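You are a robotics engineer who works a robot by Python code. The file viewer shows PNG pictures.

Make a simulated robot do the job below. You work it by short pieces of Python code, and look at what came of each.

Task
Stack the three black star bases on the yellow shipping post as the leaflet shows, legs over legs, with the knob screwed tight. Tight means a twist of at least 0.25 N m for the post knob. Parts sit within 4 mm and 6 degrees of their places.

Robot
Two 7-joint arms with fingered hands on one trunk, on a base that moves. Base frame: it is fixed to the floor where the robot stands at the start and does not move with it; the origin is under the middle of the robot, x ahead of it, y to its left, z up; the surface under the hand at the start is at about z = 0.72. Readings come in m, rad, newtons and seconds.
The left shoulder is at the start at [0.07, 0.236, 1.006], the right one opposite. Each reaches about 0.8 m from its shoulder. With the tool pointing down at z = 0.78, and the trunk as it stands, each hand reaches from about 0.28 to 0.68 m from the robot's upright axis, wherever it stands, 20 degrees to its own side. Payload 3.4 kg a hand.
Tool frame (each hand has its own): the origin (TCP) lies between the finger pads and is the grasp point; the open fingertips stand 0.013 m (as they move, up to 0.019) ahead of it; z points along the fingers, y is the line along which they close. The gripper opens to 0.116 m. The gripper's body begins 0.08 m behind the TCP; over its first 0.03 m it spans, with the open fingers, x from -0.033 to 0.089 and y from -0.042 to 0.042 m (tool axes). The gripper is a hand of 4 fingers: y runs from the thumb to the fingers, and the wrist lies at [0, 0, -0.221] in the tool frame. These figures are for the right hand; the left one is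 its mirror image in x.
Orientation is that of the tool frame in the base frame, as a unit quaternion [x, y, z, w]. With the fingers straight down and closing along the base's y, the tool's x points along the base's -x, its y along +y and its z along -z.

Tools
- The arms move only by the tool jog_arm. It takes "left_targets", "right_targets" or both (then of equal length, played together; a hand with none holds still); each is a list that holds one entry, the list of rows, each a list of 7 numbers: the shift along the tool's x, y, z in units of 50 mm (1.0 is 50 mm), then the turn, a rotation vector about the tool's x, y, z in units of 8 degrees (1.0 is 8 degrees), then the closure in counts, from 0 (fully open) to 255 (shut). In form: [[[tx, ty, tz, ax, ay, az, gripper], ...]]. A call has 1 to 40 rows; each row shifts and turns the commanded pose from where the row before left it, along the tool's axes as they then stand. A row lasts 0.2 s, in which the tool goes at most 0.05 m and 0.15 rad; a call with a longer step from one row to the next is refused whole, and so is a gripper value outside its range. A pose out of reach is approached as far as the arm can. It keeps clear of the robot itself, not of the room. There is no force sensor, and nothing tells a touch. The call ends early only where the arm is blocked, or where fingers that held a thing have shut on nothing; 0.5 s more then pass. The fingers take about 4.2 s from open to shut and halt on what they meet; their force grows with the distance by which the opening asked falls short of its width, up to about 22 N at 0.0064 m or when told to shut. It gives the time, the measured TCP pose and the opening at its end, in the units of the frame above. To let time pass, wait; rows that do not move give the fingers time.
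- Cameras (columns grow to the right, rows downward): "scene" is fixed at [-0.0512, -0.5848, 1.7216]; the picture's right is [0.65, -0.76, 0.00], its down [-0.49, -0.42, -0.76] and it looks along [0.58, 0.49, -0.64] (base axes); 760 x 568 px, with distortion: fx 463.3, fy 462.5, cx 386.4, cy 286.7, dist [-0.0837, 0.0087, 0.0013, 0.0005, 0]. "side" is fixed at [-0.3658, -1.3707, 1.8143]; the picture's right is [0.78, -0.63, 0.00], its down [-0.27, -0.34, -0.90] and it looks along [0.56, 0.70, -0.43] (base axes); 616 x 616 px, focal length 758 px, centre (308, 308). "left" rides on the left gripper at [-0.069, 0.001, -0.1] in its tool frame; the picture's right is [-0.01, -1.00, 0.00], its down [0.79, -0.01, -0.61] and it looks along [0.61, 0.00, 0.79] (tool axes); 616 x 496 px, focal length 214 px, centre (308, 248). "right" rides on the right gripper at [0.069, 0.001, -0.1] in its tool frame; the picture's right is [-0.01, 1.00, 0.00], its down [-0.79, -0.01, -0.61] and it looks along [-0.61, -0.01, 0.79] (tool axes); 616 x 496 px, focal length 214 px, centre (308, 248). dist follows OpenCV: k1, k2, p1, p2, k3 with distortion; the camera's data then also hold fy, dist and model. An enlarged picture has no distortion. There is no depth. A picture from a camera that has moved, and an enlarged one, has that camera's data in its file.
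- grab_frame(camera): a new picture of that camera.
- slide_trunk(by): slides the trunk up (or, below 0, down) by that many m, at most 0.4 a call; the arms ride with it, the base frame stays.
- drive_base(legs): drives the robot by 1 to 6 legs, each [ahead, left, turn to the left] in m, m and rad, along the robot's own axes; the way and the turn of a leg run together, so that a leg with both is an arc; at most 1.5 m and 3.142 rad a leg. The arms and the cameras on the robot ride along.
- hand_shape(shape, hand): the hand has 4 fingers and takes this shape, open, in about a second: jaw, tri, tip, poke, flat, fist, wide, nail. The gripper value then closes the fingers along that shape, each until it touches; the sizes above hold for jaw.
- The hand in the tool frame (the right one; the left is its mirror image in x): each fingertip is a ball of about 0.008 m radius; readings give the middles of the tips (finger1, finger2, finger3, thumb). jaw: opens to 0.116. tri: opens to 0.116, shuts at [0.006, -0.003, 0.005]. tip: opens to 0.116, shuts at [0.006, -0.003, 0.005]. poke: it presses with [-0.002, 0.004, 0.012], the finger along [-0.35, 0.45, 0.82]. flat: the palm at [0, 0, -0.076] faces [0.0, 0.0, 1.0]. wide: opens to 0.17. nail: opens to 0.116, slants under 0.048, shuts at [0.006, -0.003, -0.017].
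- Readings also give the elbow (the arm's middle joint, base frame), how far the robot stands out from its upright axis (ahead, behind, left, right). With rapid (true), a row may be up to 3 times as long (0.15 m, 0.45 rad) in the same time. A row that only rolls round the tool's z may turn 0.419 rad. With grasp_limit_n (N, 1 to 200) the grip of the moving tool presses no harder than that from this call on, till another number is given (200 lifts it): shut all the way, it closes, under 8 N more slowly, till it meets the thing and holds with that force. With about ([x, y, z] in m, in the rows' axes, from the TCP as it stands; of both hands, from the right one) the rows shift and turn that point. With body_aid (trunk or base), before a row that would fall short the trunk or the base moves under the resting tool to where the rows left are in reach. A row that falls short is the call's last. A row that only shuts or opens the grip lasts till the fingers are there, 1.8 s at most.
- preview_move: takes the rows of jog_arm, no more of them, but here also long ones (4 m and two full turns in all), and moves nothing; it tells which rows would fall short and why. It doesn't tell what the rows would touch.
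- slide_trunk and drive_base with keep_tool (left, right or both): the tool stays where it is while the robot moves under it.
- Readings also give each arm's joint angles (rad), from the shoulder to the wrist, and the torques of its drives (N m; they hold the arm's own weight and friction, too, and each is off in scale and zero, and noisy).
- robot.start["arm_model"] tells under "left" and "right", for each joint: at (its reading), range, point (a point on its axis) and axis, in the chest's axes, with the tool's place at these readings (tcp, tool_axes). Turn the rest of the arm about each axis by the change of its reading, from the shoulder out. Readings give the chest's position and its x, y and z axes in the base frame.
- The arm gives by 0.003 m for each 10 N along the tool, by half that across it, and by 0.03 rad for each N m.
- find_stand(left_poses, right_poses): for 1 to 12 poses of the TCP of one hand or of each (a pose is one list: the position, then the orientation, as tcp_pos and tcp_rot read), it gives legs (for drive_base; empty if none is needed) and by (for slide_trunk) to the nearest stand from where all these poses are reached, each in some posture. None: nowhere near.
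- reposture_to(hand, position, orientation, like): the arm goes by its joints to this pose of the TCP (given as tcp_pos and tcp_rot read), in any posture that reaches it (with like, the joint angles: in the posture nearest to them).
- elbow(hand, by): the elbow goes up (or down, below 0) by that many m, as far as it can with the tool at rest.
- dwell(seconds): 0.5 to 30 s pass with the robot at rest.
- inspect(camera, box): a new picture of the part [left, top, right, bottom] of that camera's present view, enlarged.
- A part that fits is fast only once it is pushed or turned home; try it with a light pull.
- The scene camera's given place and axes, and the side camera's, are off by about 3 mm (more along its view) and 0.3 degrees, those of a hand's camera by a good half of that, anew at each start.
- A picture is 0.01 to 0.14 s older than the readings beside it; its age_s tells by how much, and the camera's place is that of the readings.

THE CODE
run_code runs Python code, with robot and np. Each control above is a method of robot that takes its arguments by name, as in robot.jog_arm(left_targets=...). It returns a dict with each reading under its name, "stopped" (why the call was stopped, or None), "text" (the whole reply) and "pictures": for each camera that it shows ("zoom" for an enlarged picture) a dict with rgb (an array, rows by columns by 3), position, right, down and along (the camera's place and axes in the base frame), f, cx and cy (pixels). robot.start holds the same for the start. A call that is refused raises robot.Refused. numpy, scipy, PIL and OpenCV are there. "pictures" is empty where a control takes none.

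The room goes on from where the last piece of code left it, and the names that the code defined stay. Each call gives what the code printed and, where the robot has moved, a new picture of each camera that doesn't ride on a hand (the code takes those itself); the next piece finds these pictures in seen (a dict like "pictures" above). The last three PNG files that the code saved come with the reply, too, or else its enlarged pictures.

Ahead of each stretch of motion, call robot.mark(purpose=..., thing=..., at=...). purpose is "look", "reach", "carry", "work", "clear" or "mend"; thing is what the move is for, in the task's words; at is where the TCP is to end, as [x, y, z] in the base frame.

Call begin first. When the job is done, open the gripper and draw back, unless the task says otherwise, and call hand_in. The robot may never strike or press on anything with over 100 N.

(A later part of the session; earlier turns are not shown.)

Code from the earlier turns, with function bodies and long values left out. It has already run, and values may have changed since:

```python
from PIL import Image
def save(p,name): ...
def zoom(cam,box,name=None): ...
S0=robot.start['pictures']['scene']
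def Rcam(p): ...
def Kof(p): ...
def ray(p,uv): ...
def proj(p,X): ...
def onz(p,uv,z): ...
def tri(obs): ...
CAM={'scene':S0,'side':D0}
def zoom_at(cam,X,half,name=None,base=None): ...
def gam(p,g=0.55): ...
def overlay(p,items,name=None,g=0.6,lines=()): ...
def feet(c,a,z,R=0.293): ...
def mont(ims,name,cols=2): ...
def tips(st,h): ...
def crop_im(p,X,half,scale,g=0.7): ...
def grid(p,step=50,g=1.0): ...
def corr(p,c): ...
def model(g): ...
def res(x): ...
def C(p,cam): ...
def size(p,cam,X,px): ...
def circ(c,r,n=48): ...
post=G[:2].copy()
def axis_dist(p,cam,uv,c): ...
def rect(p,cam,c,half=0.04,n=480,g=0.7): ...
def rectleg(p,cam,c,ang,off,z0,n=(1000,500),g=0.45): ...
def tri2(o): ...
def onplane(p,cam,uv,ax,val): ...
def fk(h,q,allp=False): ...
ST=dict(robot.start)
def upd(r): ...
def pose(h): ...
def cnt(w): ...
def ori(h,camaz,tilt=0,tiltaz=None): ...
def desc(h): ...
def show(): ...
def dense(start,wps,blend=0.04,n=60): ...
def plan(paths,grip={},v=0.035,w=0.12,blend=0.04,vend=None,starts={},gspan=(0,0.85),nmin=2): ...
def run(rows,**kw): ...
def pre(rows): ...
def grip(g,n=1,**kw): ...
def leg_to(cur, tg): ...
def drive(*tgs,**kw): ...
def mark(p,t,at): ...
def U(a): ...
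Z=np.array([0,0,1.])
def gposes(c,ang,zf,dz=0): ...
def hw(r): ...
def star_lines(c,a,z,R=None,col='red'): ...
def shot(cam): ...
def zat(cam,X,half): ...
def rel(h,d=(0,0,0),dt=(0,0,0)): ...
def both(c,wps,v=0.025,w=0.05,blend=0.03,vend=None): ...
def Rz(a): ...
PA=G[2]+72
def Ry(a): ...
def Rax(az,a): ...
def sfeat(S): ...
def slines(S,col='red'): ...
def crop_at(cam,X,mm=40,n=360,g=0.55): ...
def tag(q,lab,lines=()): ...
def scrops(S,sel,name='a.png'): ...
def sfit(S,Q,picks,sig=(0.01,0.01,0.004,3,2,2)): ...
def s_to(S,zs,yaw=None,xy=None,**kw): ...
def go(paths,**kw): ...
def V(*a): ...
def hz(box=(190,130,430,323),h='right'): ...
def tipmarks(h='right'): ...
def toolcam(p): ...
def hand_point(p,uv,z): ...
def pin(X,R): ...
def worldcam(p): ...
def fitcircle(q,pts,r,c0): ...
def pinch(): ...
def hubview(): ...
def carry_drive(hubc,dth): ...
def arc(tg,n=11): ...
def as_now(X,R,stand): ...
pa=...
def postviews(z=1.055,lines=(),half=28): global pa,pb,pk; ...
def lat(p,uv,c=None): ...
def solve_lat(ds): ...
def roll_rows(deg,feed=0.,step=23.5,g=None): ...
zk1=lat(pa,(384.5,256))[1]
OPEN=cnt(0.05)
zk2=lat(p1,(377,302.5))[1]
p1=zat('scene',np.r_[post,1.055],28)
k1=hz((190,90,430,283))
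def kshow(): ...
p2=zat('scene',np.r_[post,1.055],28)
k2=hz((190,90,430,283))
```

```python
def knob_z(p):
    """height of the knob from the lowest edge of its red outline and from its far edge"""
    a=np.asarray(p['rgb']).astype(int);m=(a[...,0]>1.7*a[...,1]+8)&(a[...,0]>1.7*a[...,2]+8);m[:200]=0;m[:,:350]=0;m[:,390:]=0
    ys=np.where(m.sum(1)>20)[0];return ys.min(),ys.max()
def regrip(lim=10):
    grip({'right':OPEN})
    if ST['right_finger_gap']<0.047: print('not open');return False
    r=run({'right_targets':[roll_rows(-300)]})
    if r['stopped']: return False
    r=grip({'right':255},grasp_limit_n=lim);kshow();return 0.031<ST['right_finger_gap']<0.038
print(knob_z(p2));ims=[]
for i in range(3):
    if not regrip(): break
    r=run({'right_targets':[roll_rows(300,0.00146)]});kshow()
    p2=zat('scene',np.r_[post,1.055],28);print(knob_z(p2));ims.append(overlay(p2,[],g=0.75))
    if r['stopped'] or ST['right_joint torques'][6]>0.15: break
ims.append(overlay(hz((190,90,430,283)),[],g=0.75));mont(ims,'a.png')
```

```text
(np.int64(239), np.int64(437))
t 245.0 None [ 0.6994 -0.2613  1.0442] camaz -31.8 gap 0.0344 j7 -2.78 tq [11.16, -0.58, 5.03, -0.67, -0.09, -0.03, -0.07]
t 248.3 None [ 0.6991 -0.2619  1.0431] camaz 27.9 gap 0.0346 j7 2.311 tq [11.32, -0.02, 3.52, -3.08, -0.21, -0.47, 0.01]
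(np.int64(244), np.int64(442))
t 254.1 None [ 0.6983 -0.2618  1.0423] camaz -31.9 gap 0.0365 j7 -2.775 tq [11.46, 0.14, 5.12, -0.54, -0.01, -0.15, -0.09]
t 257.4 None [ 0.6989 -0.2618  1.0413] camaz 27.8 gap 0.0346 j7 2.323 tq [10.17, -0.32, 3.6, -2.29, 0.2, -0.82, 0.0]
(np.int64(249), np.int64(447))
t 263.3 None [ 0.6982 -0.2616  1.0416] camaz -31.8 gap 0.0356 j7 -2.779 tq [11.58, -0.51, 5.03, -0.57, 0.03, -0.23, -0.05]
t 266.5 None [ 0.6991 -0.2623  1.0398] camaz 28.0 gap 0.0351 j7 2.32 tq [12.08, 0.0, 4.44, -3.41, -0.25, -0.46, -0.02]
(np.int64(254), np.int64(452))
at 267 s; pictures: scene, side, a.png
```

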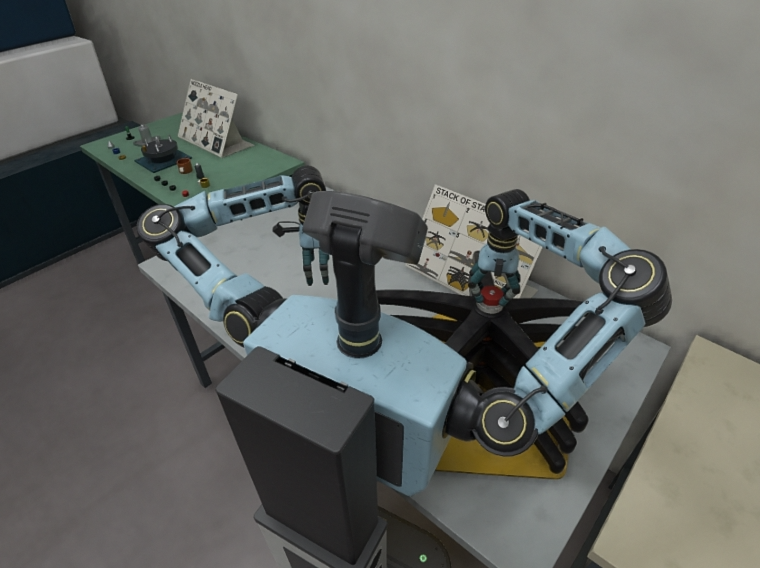

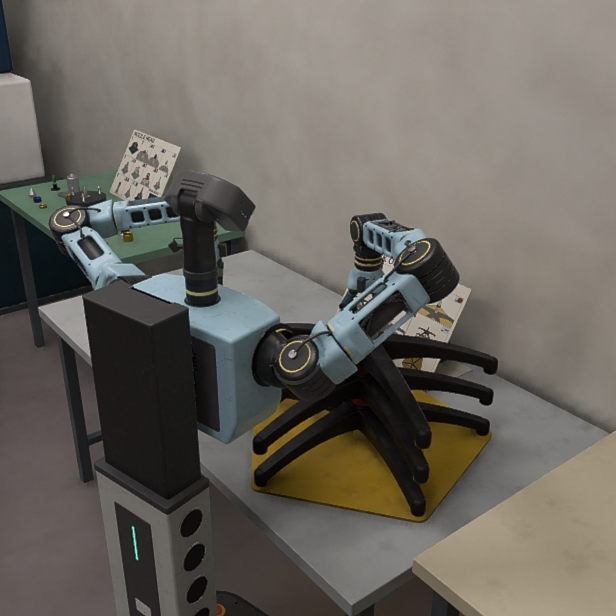

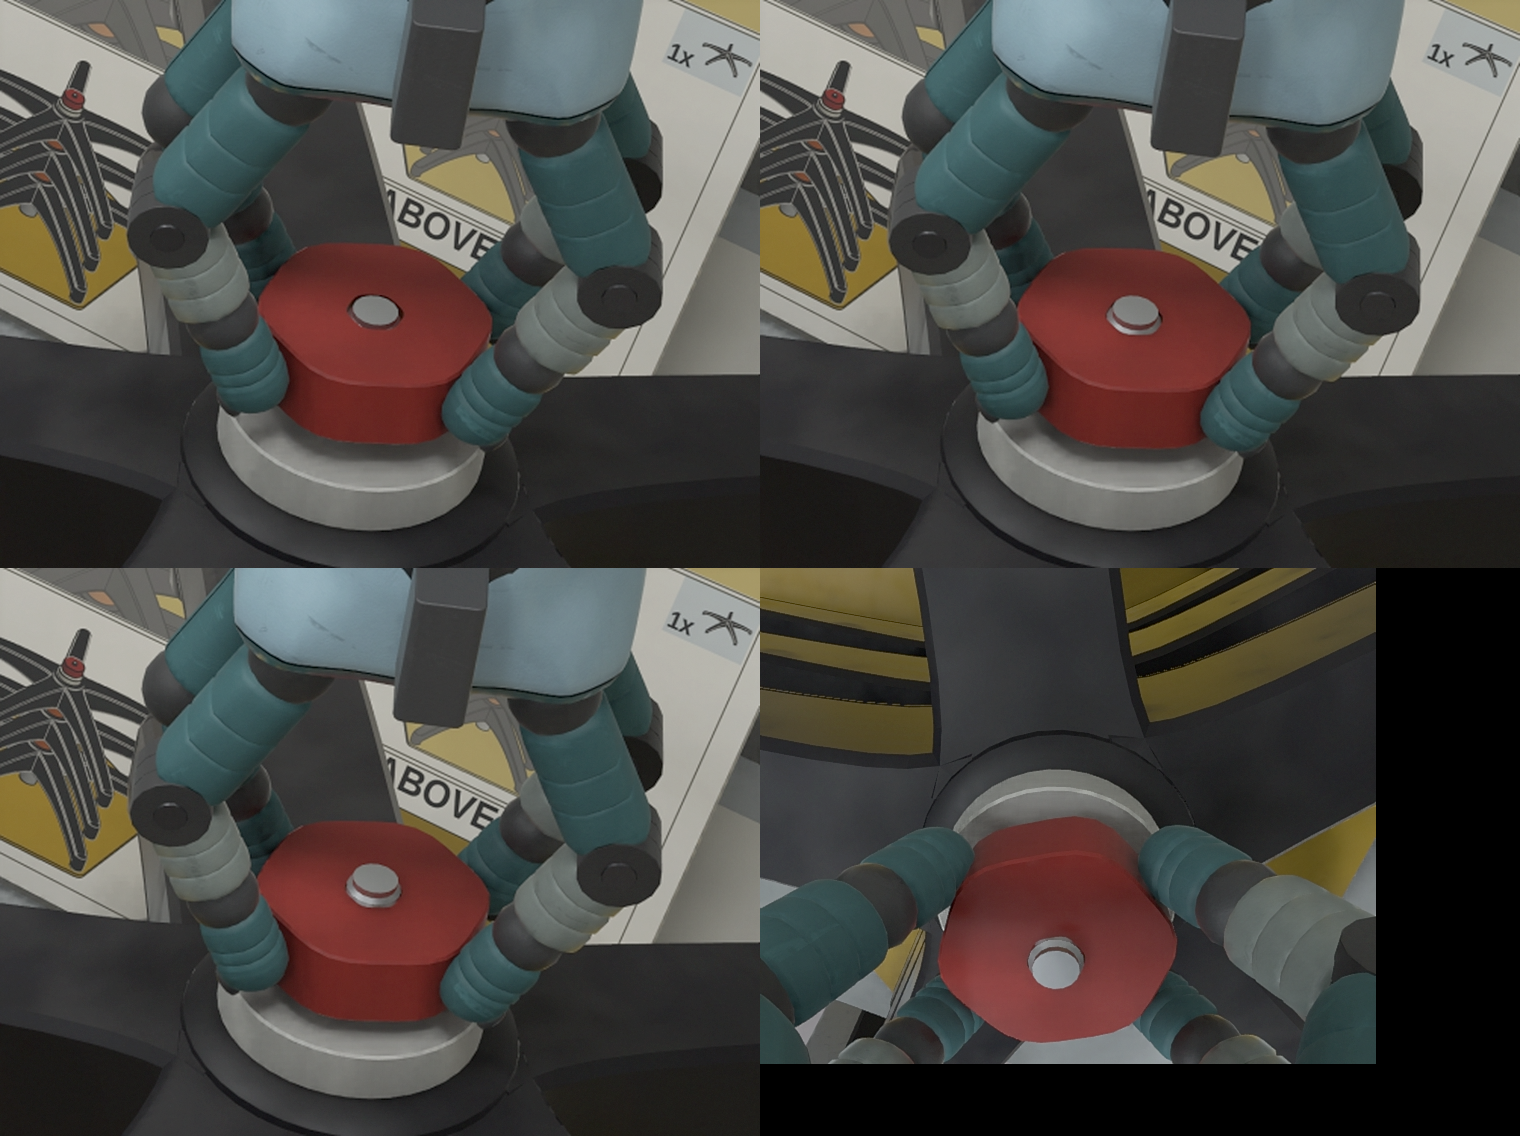

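```python
def regrip(back=300,lim=10,up=0.):
    grip({'right':OPEN})
    if ST['right_finger_gap']<0.047: print('not open');return False
    r=run({'right_targets':[roll_rows(-back,-up,step=23.8)]})
    if r['stopped']: return False
    r=grip({'right':255},grasp_limit_n=lim);kshow();return 0.030<ST['right_finger_gap']<0.039
def turn(chunks,thr=0.15):
    for a in chunks:
        r=run({'right_targets':[roll_rows(a,0.00175*a/360)]});kshow()
        if r['stopped'] or ST['right_joint torques'][6]>thr: return True
    return False
if regrip(306,up=0.0008):
    hit=turn([160,70,70]);print(hit)
p2=zat('scene',np.r_[post,1.055],28);print(knob_z(p2))
mont([overlay(p,[],g=0.75) for p in (p2,hz((190,90,430,283)))],'a.png')
```

```text
t 272.4 None [ 0.6984 -0.2607  1.0418] camaz -26.0 gap 0.0357 j7 -2.876 tq [11.29, 0.1, 5.14, -0.45, 0.02, -0.23, -0.02]
t 274.4 None [ 0.7003 -0.2625  1.0418] camaz 174.2 gap 0.0344 j7 -0.136 tq [11.25, 0.08, 4.58, -0.36, 0.69, -0.7, -0.03]
t 275.6 None [ 0.6983 -0.2624  1.0412] camaz 104.1 gap 0.0345 j7 1.054 tq [11.38, -1.27, 5.07, -1.28, 0.68, 0.09, -0.01]
t 277.0 None [ 0.6972 -0.2616  1.0411] camaz 34.8 gap 0.0349 j7 2.213 tq [10.26, -0.08, 3.73, -1.69, 0.21, -0.12, 0.29]
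True
(np.int64(258), np.int64(457))
at 277 s; pictures: scene, side, a.png
```

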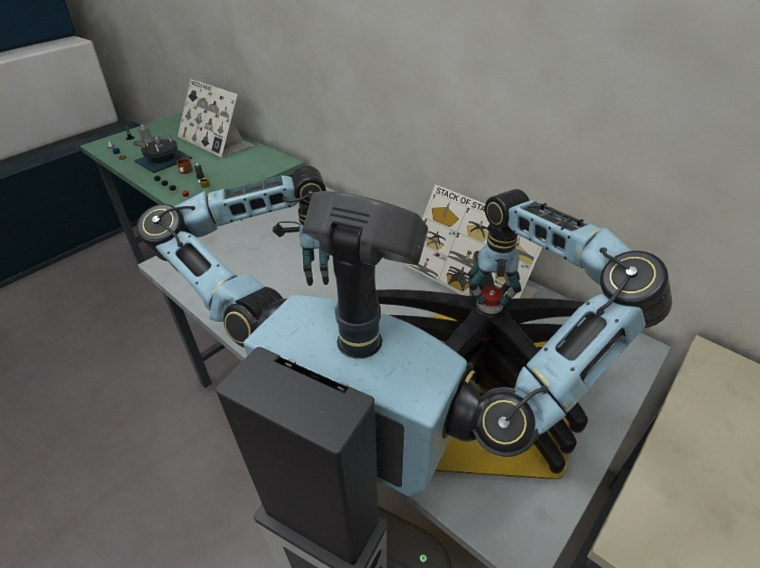

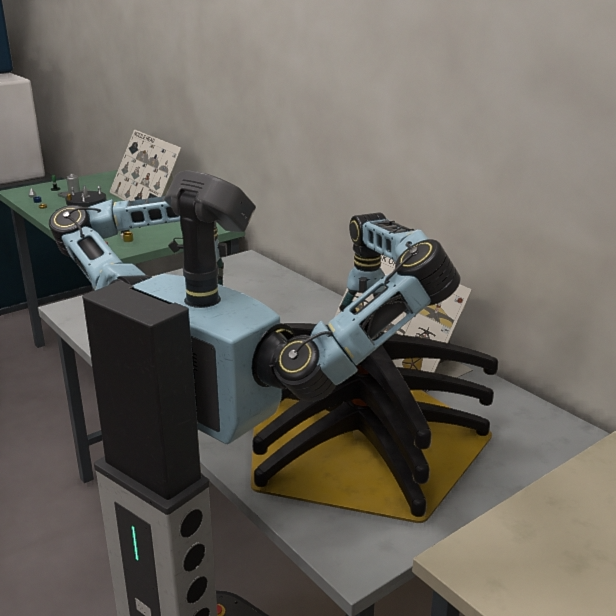

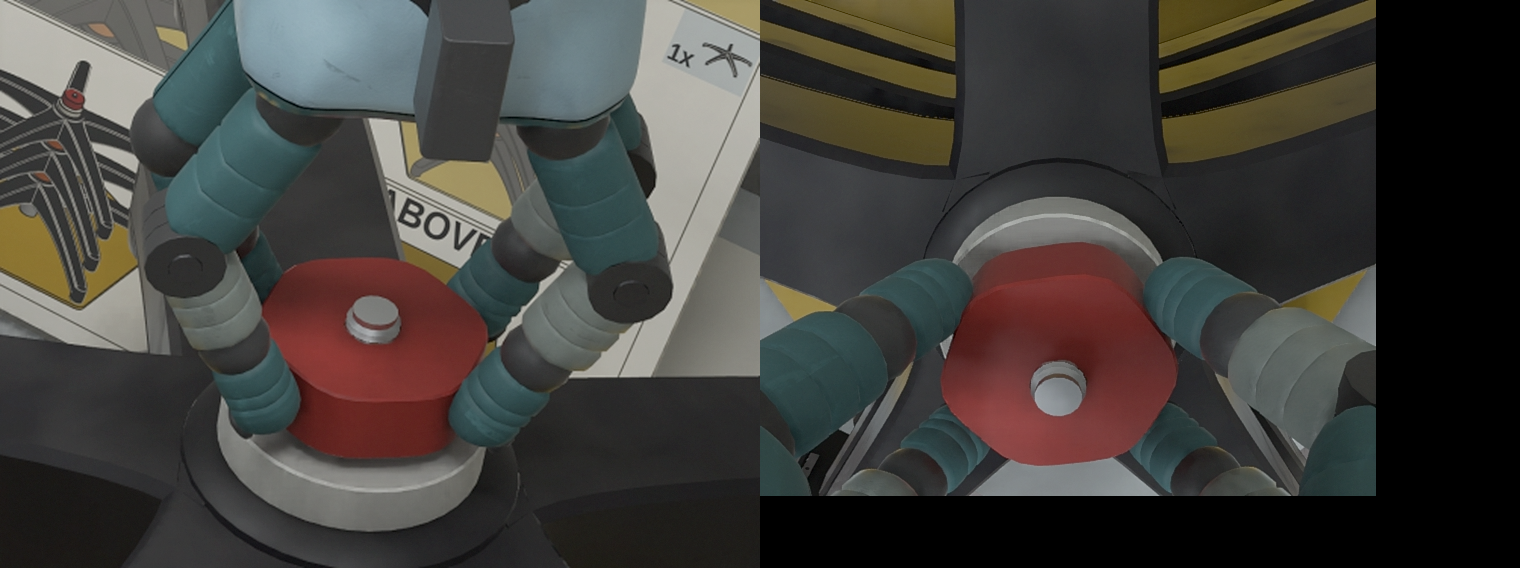

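```python
ims=[overlay(p2,[],g=0.75)]
for i in range(3):
    r=run({'right_targets':[roll_rows(6,0,step=3)]},grasp_limit_n=18);kshow()
    ims.append(overlay(zat('scene',np.r_[post,1.055],28),[],g=0.75))
    if r['stopped'] or ST['right_joint torques'][6]>0.42: break
mont(ims,'a.png')
```

```text
t 277.9 None [ 0.6971 -0.2615  1.0408] camaz 28.8 gap 0.0351 j7 2.313 tq [11.25, -0.6, 4.49, -2.94, 0.07, 0.23, 0.31]
t 278.7 None [ 0.6971 -0.2616  1.0408] camaz 23.0 gap 0.0351 j7 2.41 tq [11.31, 0.56, 3.62, -2.82, -0.22, -0.25, 0.27]
t 279.9 None [ 0.697  -0.2615  1.0408] camaz 17.0 gap 0.0351 j7 2.499 tq [11.06, 0.04, 3.65, -3.21, 0.0, -0.29, 0.37]
at 280 s; pictures: scene, side, a.png
```

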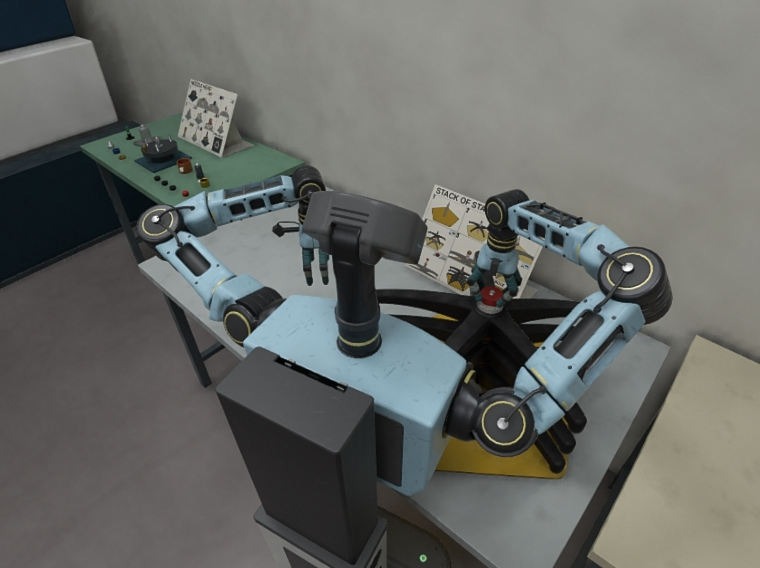

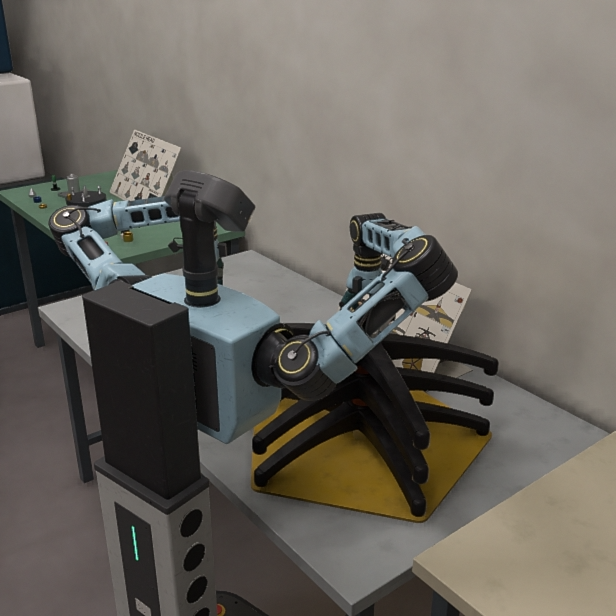

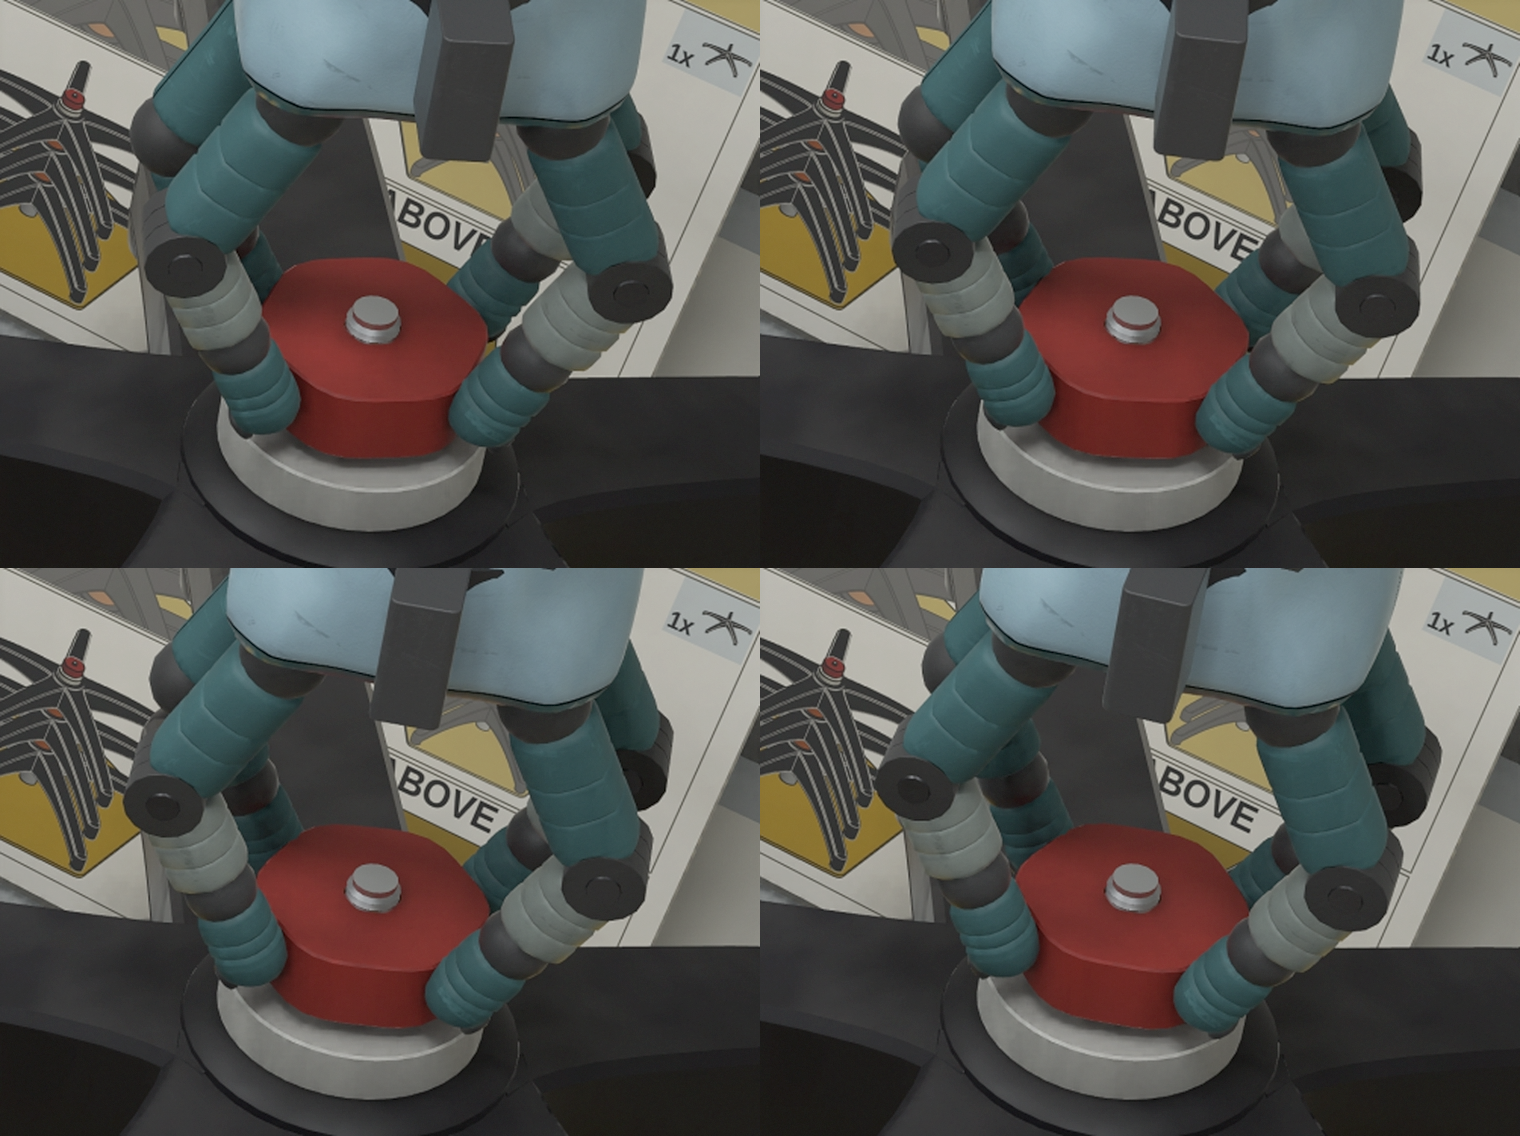

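```python
S3=np.r_[post,1.007,PA,0,0];S2_=np.r_[post,0.9195,PA,0,0]
Q=scrops(S3,[('scene',3),('side',2),('side',1)],'a.png')
Q2=scrops(S2_,[('scene',3),('side',2),('side',1)],'b.png')
```

```text
at 280 s; pictures: a.png, b.png
```

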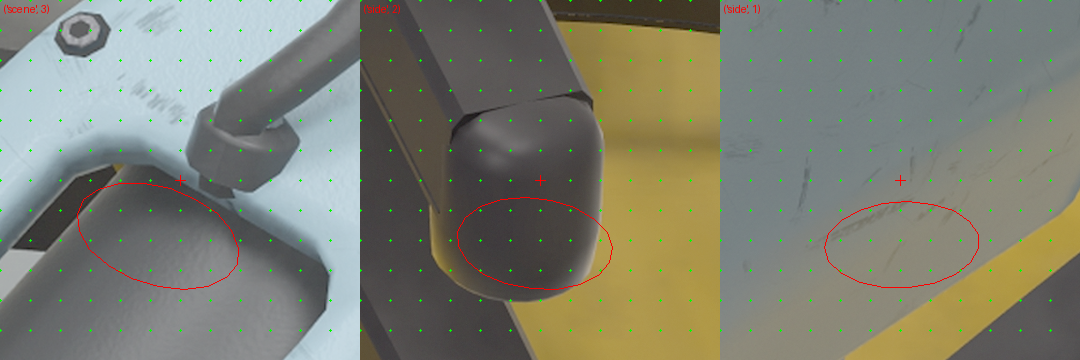

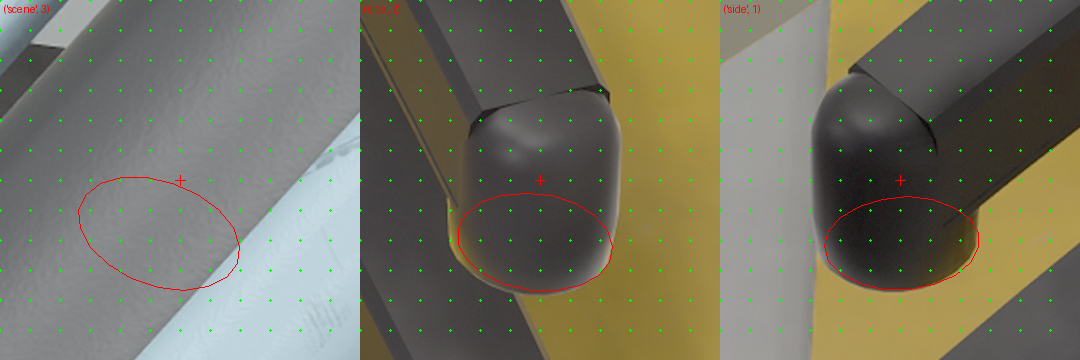

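```python
ims=[]
for i in range(2):
    r=run({'right_targets':[roll_rows(12,0,step=6)]},grasp_limit_n=200);kshow()
    ims+=[overlay(zat('scene',np.r_[post,1.055],28),[],g=0.75),overlay(hz((190,90,430,283)),[],g=0.75)]
    if r['stopped'] or ST['right_joint torques'][6]>0.6: break
mont(ims,'a.png')
Q=scrops(S3,[('side',2),('side',3)],'b.png')
```

```text
t 280.9 None [ 0.6969 -0.2614  1.0406] camaz 5.0 gap 0.0345 j7 2.702 tq [11.6, 1.0, 3.56, -3.87, -0.74, 0.05, 0.47]
t 281.7 None [ 0.6967 -0.2612  1.0406] camaz -6.4 gap 0.0346 j7 2.892 tq [11.33, 0.25, 2.97, -3.44, -0.27, -0.44, 0.64]
at 282 s; pictures: scene, side, a.png, b.png
```

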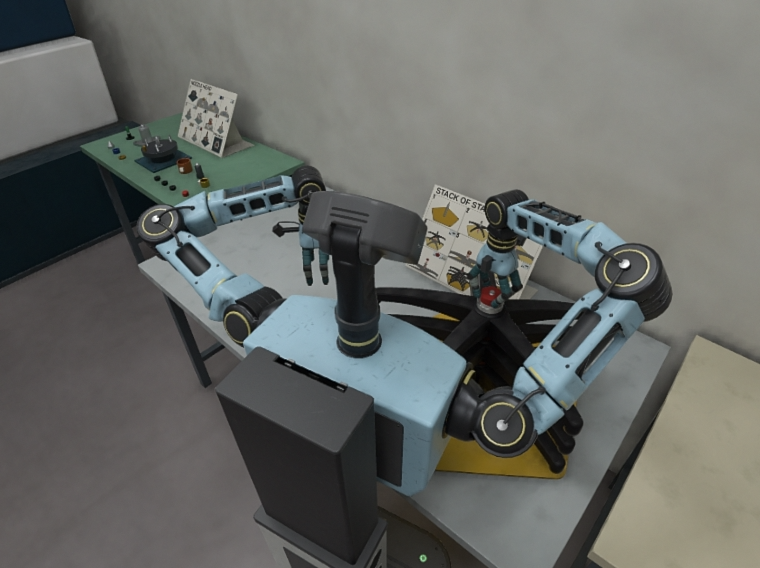

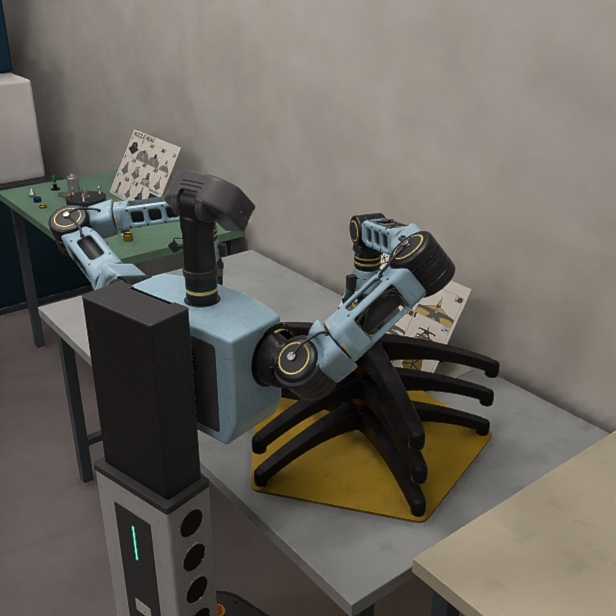

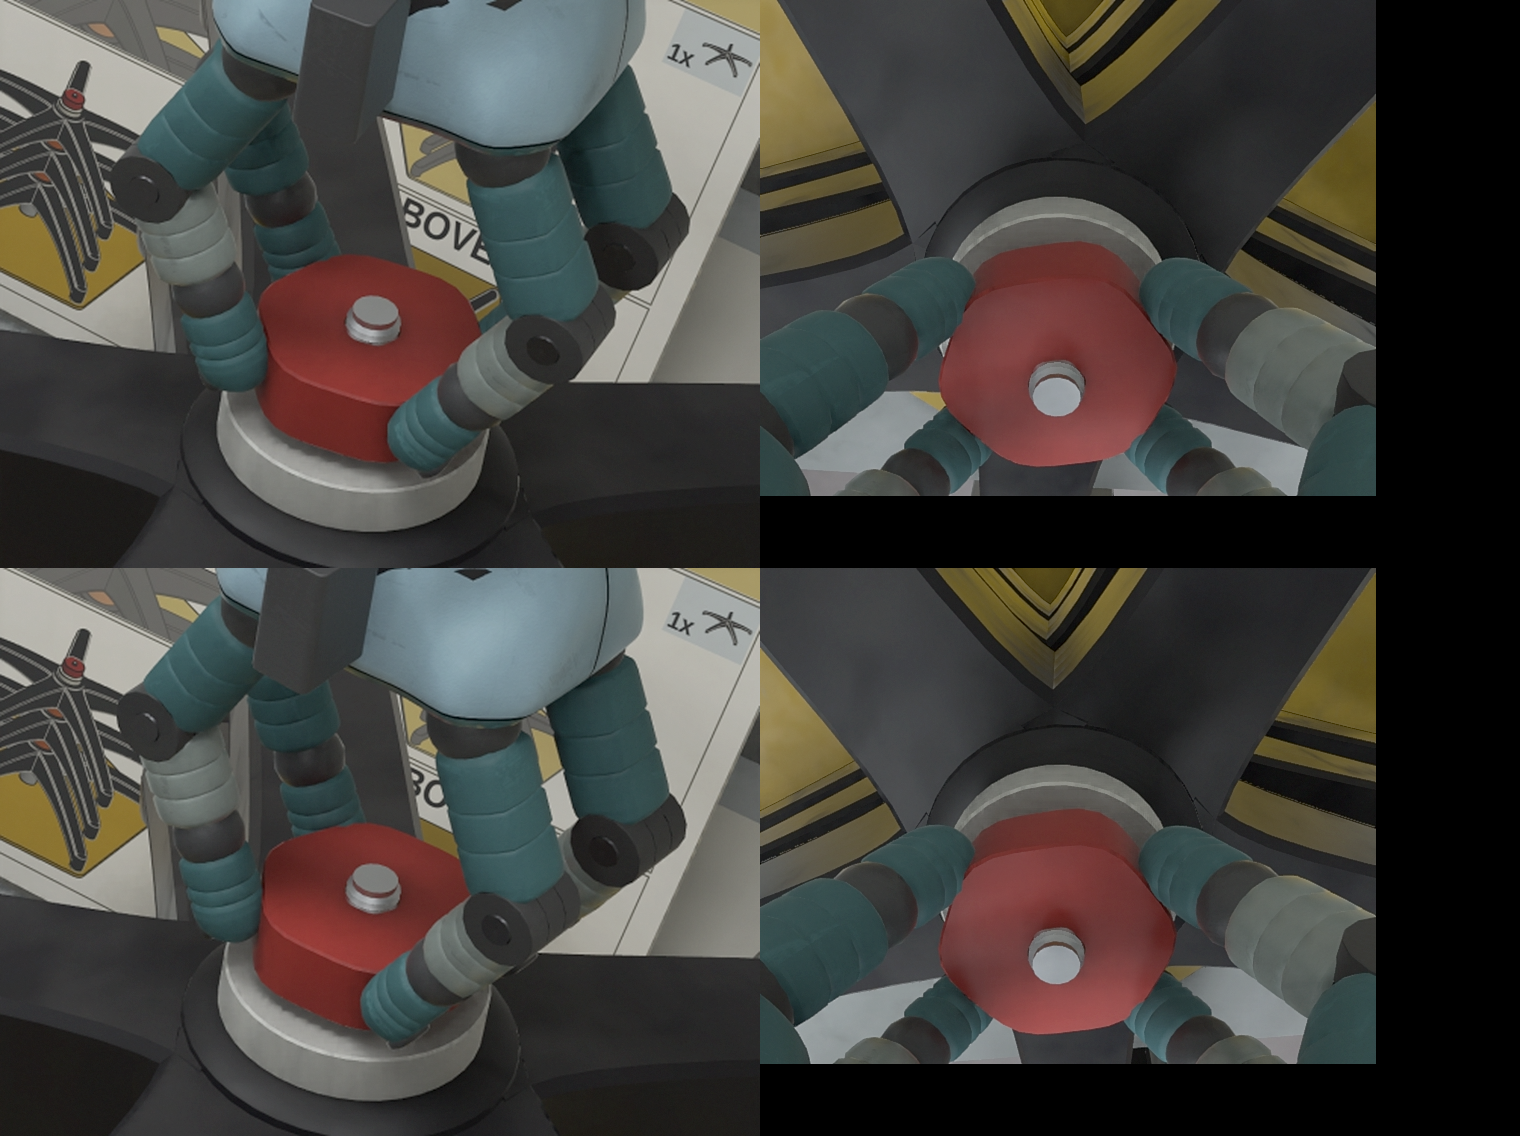

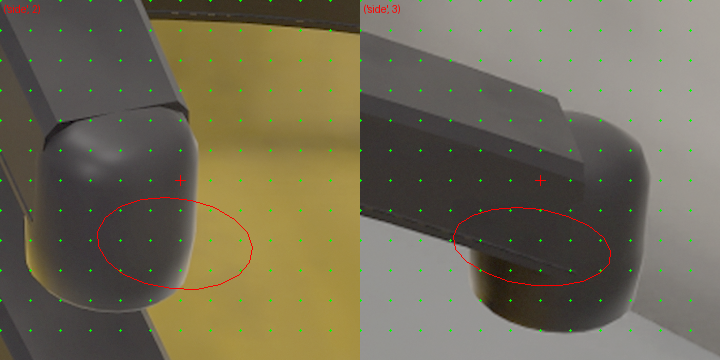

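```python
mark('clear','post knob',V(0.68,-0.42,1.14))
grip({'right':cnt(0.056)});kshow()
p0,R0_=pose('right')
ok=go({'right':[(p0+0.06*Z,R0_),(V(0.68,-0.42,1.14),ori('right',40))]},grip={'right':cnt(0.10)},blend=0.025,gspan=(0,1));show()
Q=scrops(S3,[('scene',0),('scene',4),('scene',3),('side',1),('side',2),('side',3)],'a.png')
Q2=scrops(S2_,[('scene',0),('scene',2),('scene',3),('side',1),('side',2),('side',3)],'b.png')
mont([overlay(zat(c,np.r_[post,z],hh),[],g=0.7) for z,hh in((1.03,28),(0.88,125)) for c in CAM],'c.png')
```

```text
t 283.1 None [ 0.6985 -0.2631  1.0406] camaz -7.6 gap 0.056 j7 2.909 tq [9.93, -0.63, 4.03, -2.74, -0.11, 0.09, -0.08]
t 286.0 stopped None base [0.2347, -0.2535, 0.215] chest [0.2391, -0.2565, 1.1369]
left: [0.5127 0.1075 1.0415] camaz 135.0 z [ 0.0004  0.0063 -1.    ] gap 0.0742 q [-0.3   1.84  0.67  2.23 -1.15  1.69  1.38] elbow [0.25  0.253 1.214] tq [6.17, 6.57, 5.39, -1.97, -0.03, 0.04, -0.09]
right: [ 0.6781 -0.4192  1.1414] camaz 40.0 z [ 0.0036  0.0077 -1.    ] gap 0.1012 q [ 2.51  0.99 -1.97  1.84  2.15 -1.83  1.92] elbow [ 0.51  -0.66   1.271] tq [7.39, -4.6, 3.87, -2.3, -0.08, 0.06, -0.02]
at 286 s; pictures: scene, side, a.png, b.png, c.png
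```

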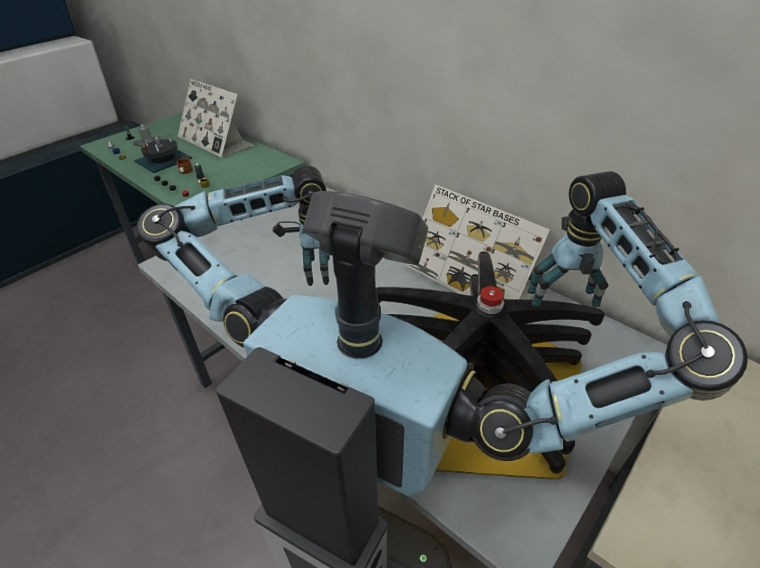

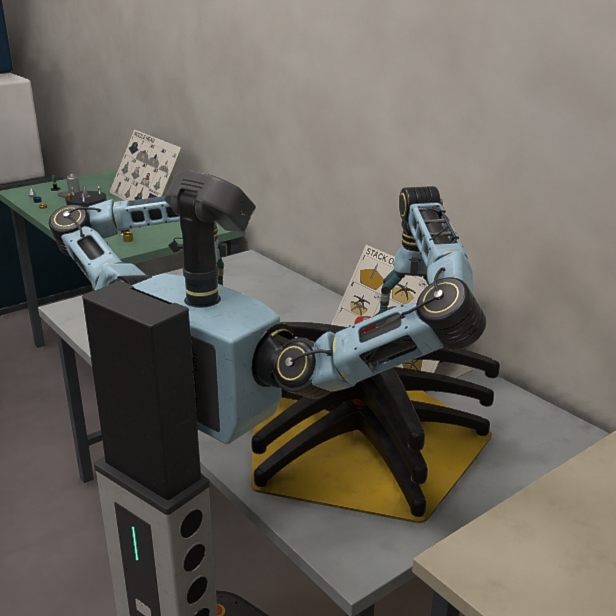

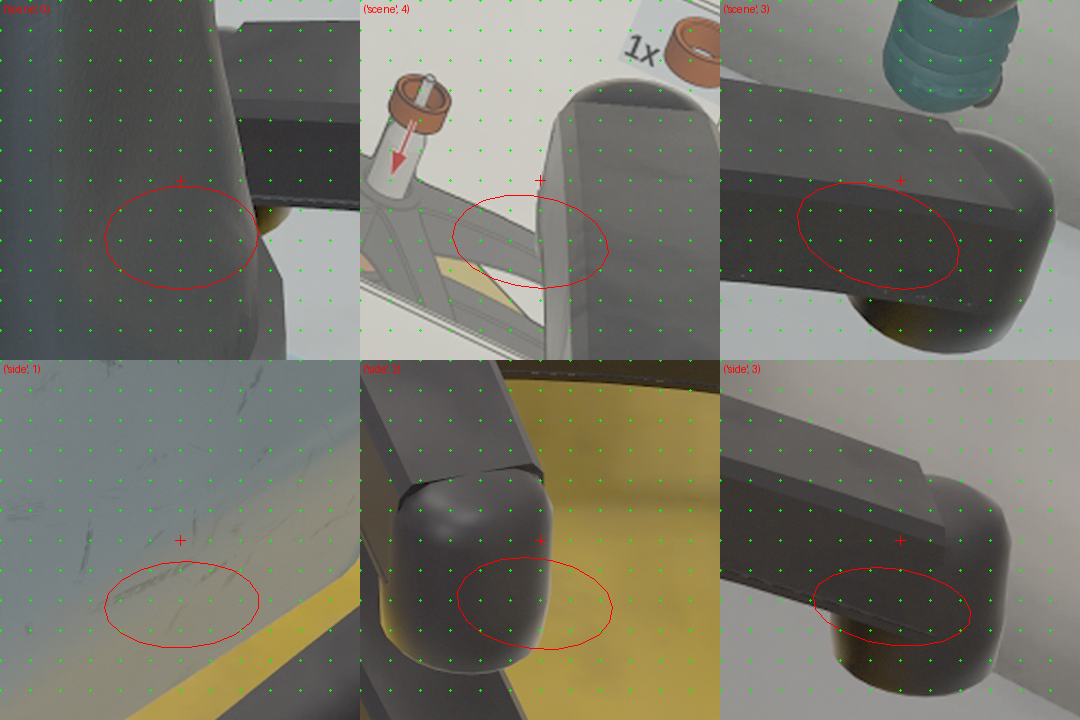

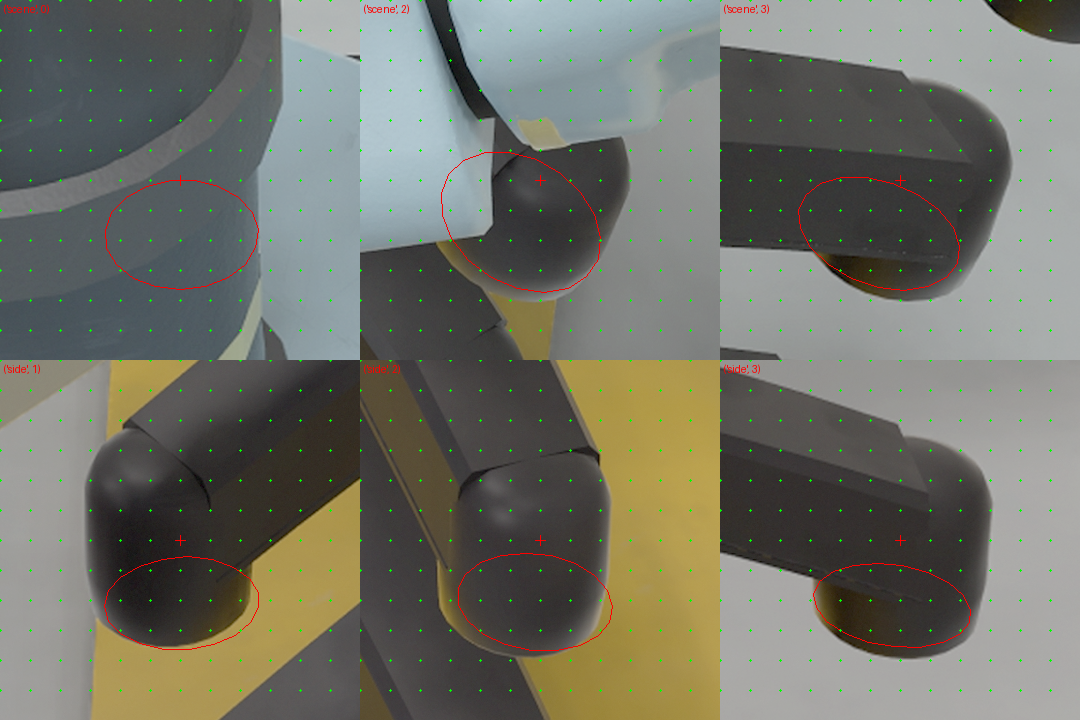

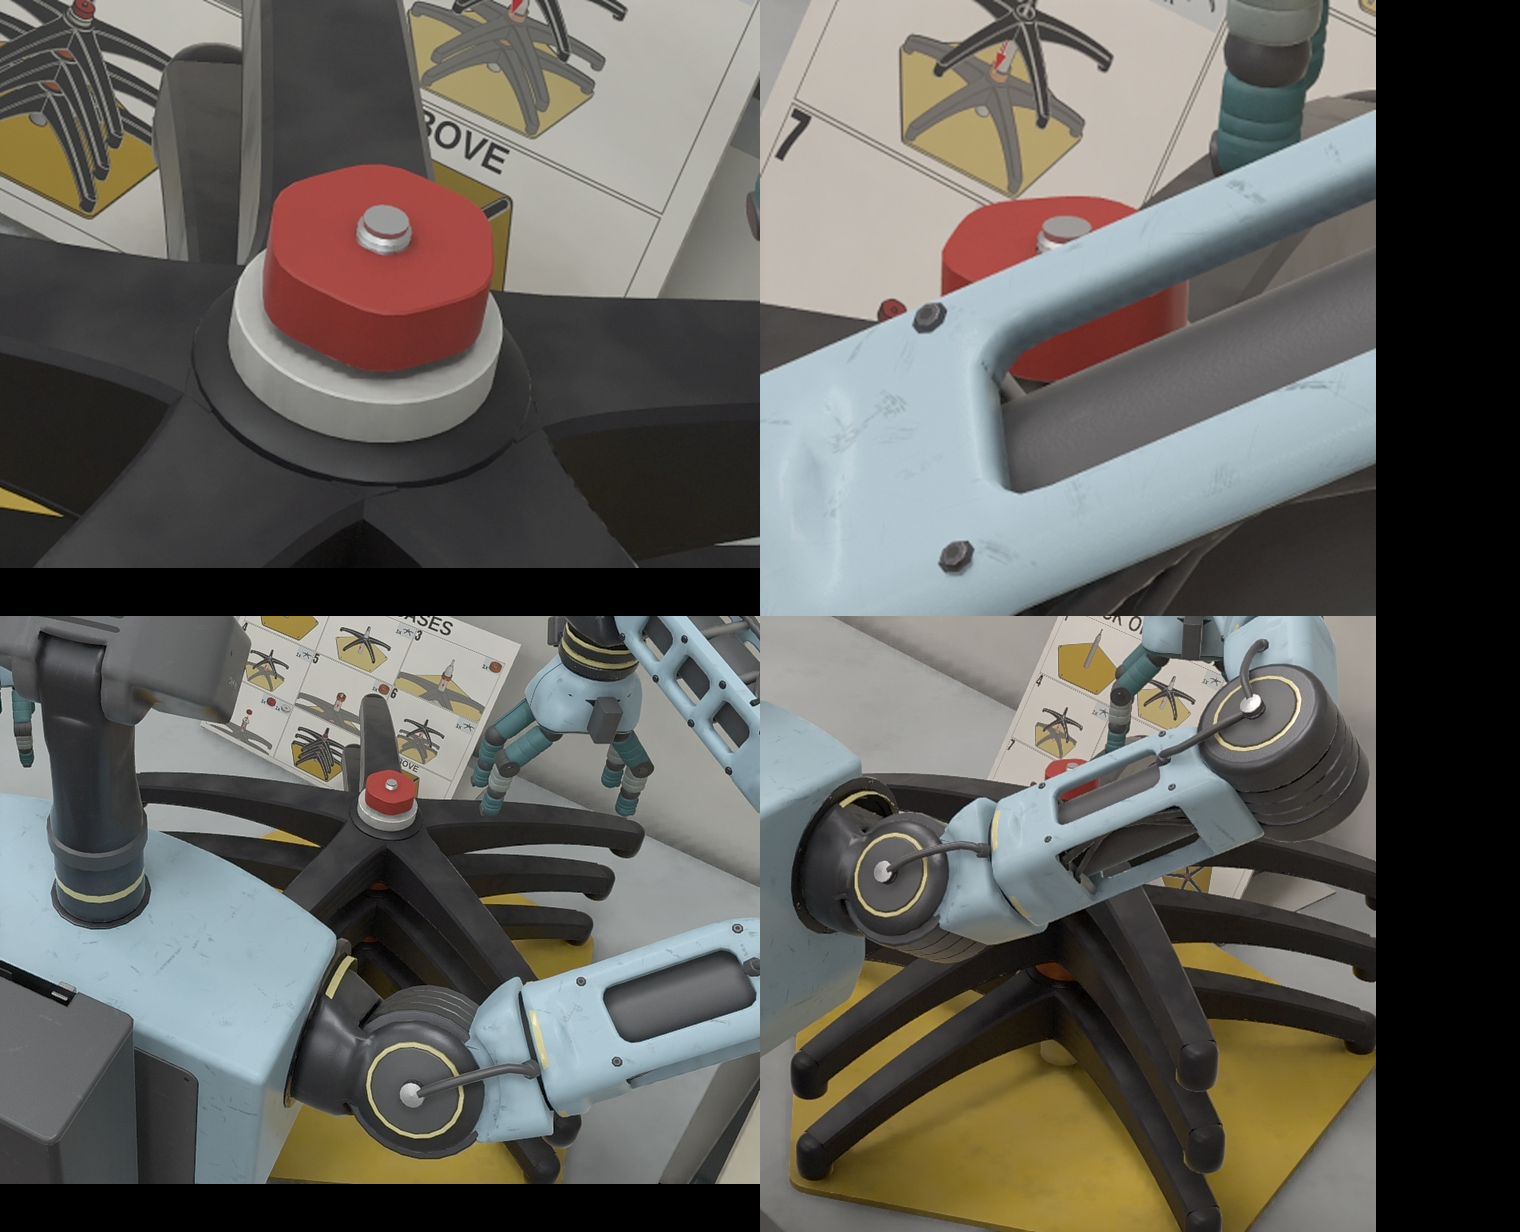

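```python
sg=(0.003,0.003,0.002,6,0.5,0.5)
a=sfit(S3,Q,{('scene',4):(265,182),('scene',3):(232,241),('side',2):(106,210),('side',3):(201,225)},sg)
b=sfit(S2_,Q2,{('scene',3):(190,190),('side',1):(168,177),('side',2):(164,194),('side',3):(183,188)},sg)
for s in (a,b): print('offset mm',(s[:2]-post)*1000,'z',s[2],'yaw off',s[3]-PA)
S9=robot.grab_frame(camera='scene')['pictures']['scene']
mont([Image.fromarray(np.asarray(p['rgb']).astype(np.uint8)) for p in (S0,S9)],'a.png')
```

```text
fit [  0.6965  -0.2631   1.0069 103.8752   0.2615  -0.3328] 
sd [0.0014 0.001  0.0013 0.1236 0.1845 0.193 ] 
res [ 0.6  0.2 -0.6 -0.   0.2 -0.3 -0.1 -0.1 -0.6 -0.6 -0.1 -0.5  0.5 -0.7]
fit [  0.6974  -0.2617   0.9197 106.361    0.3294  -0.3017] 
sd [0.0012 0.001  0.0012 0.1609 0.2561 0.1592] 
res [-0.2  0.4  0.4  0.2 -0.2 -0.5  0.1 -0.  -0.2 -0.2  0.1 -0.1  0.7 -0.6]
offset mm [-1.6509 -1.8669] z 1.0068830865831848 yaw off -3.144936076495327
offset mm [-0.737  -0.5052] z 0.9197252445014781 yaw off -0.6590930819041176
at 286 s; pictures: a.png
```

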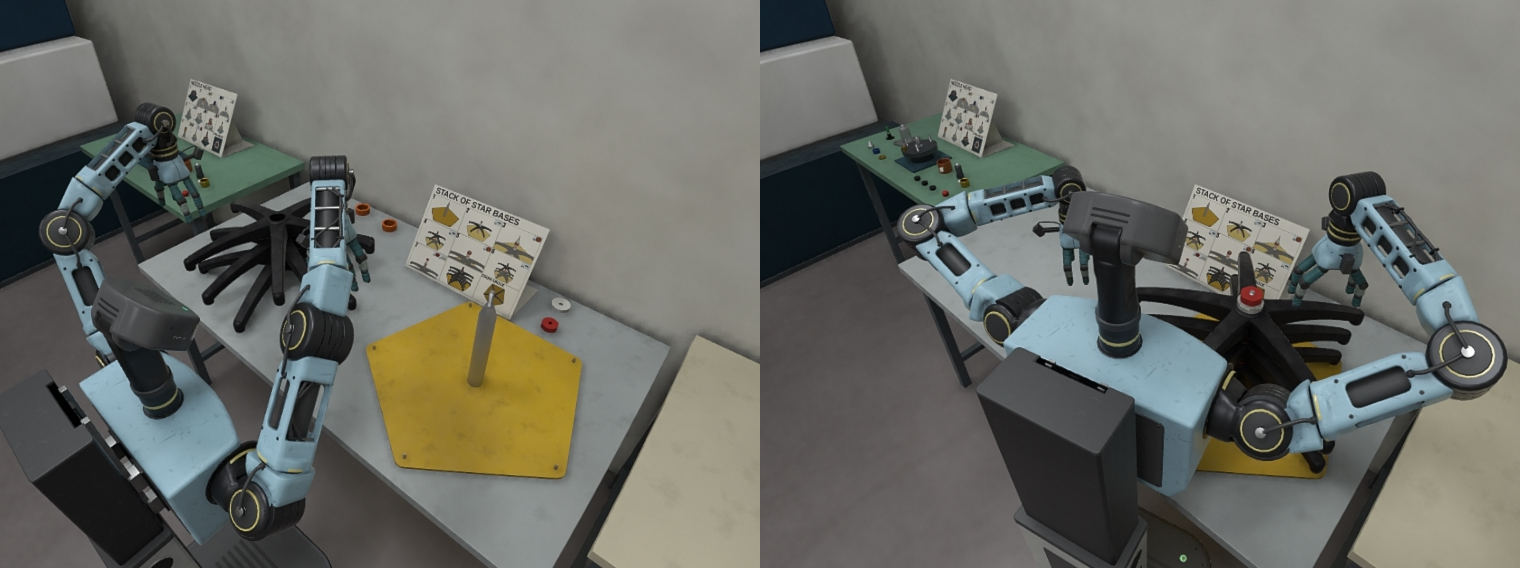

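Request:
hand_in()

```text
Handed in.
```

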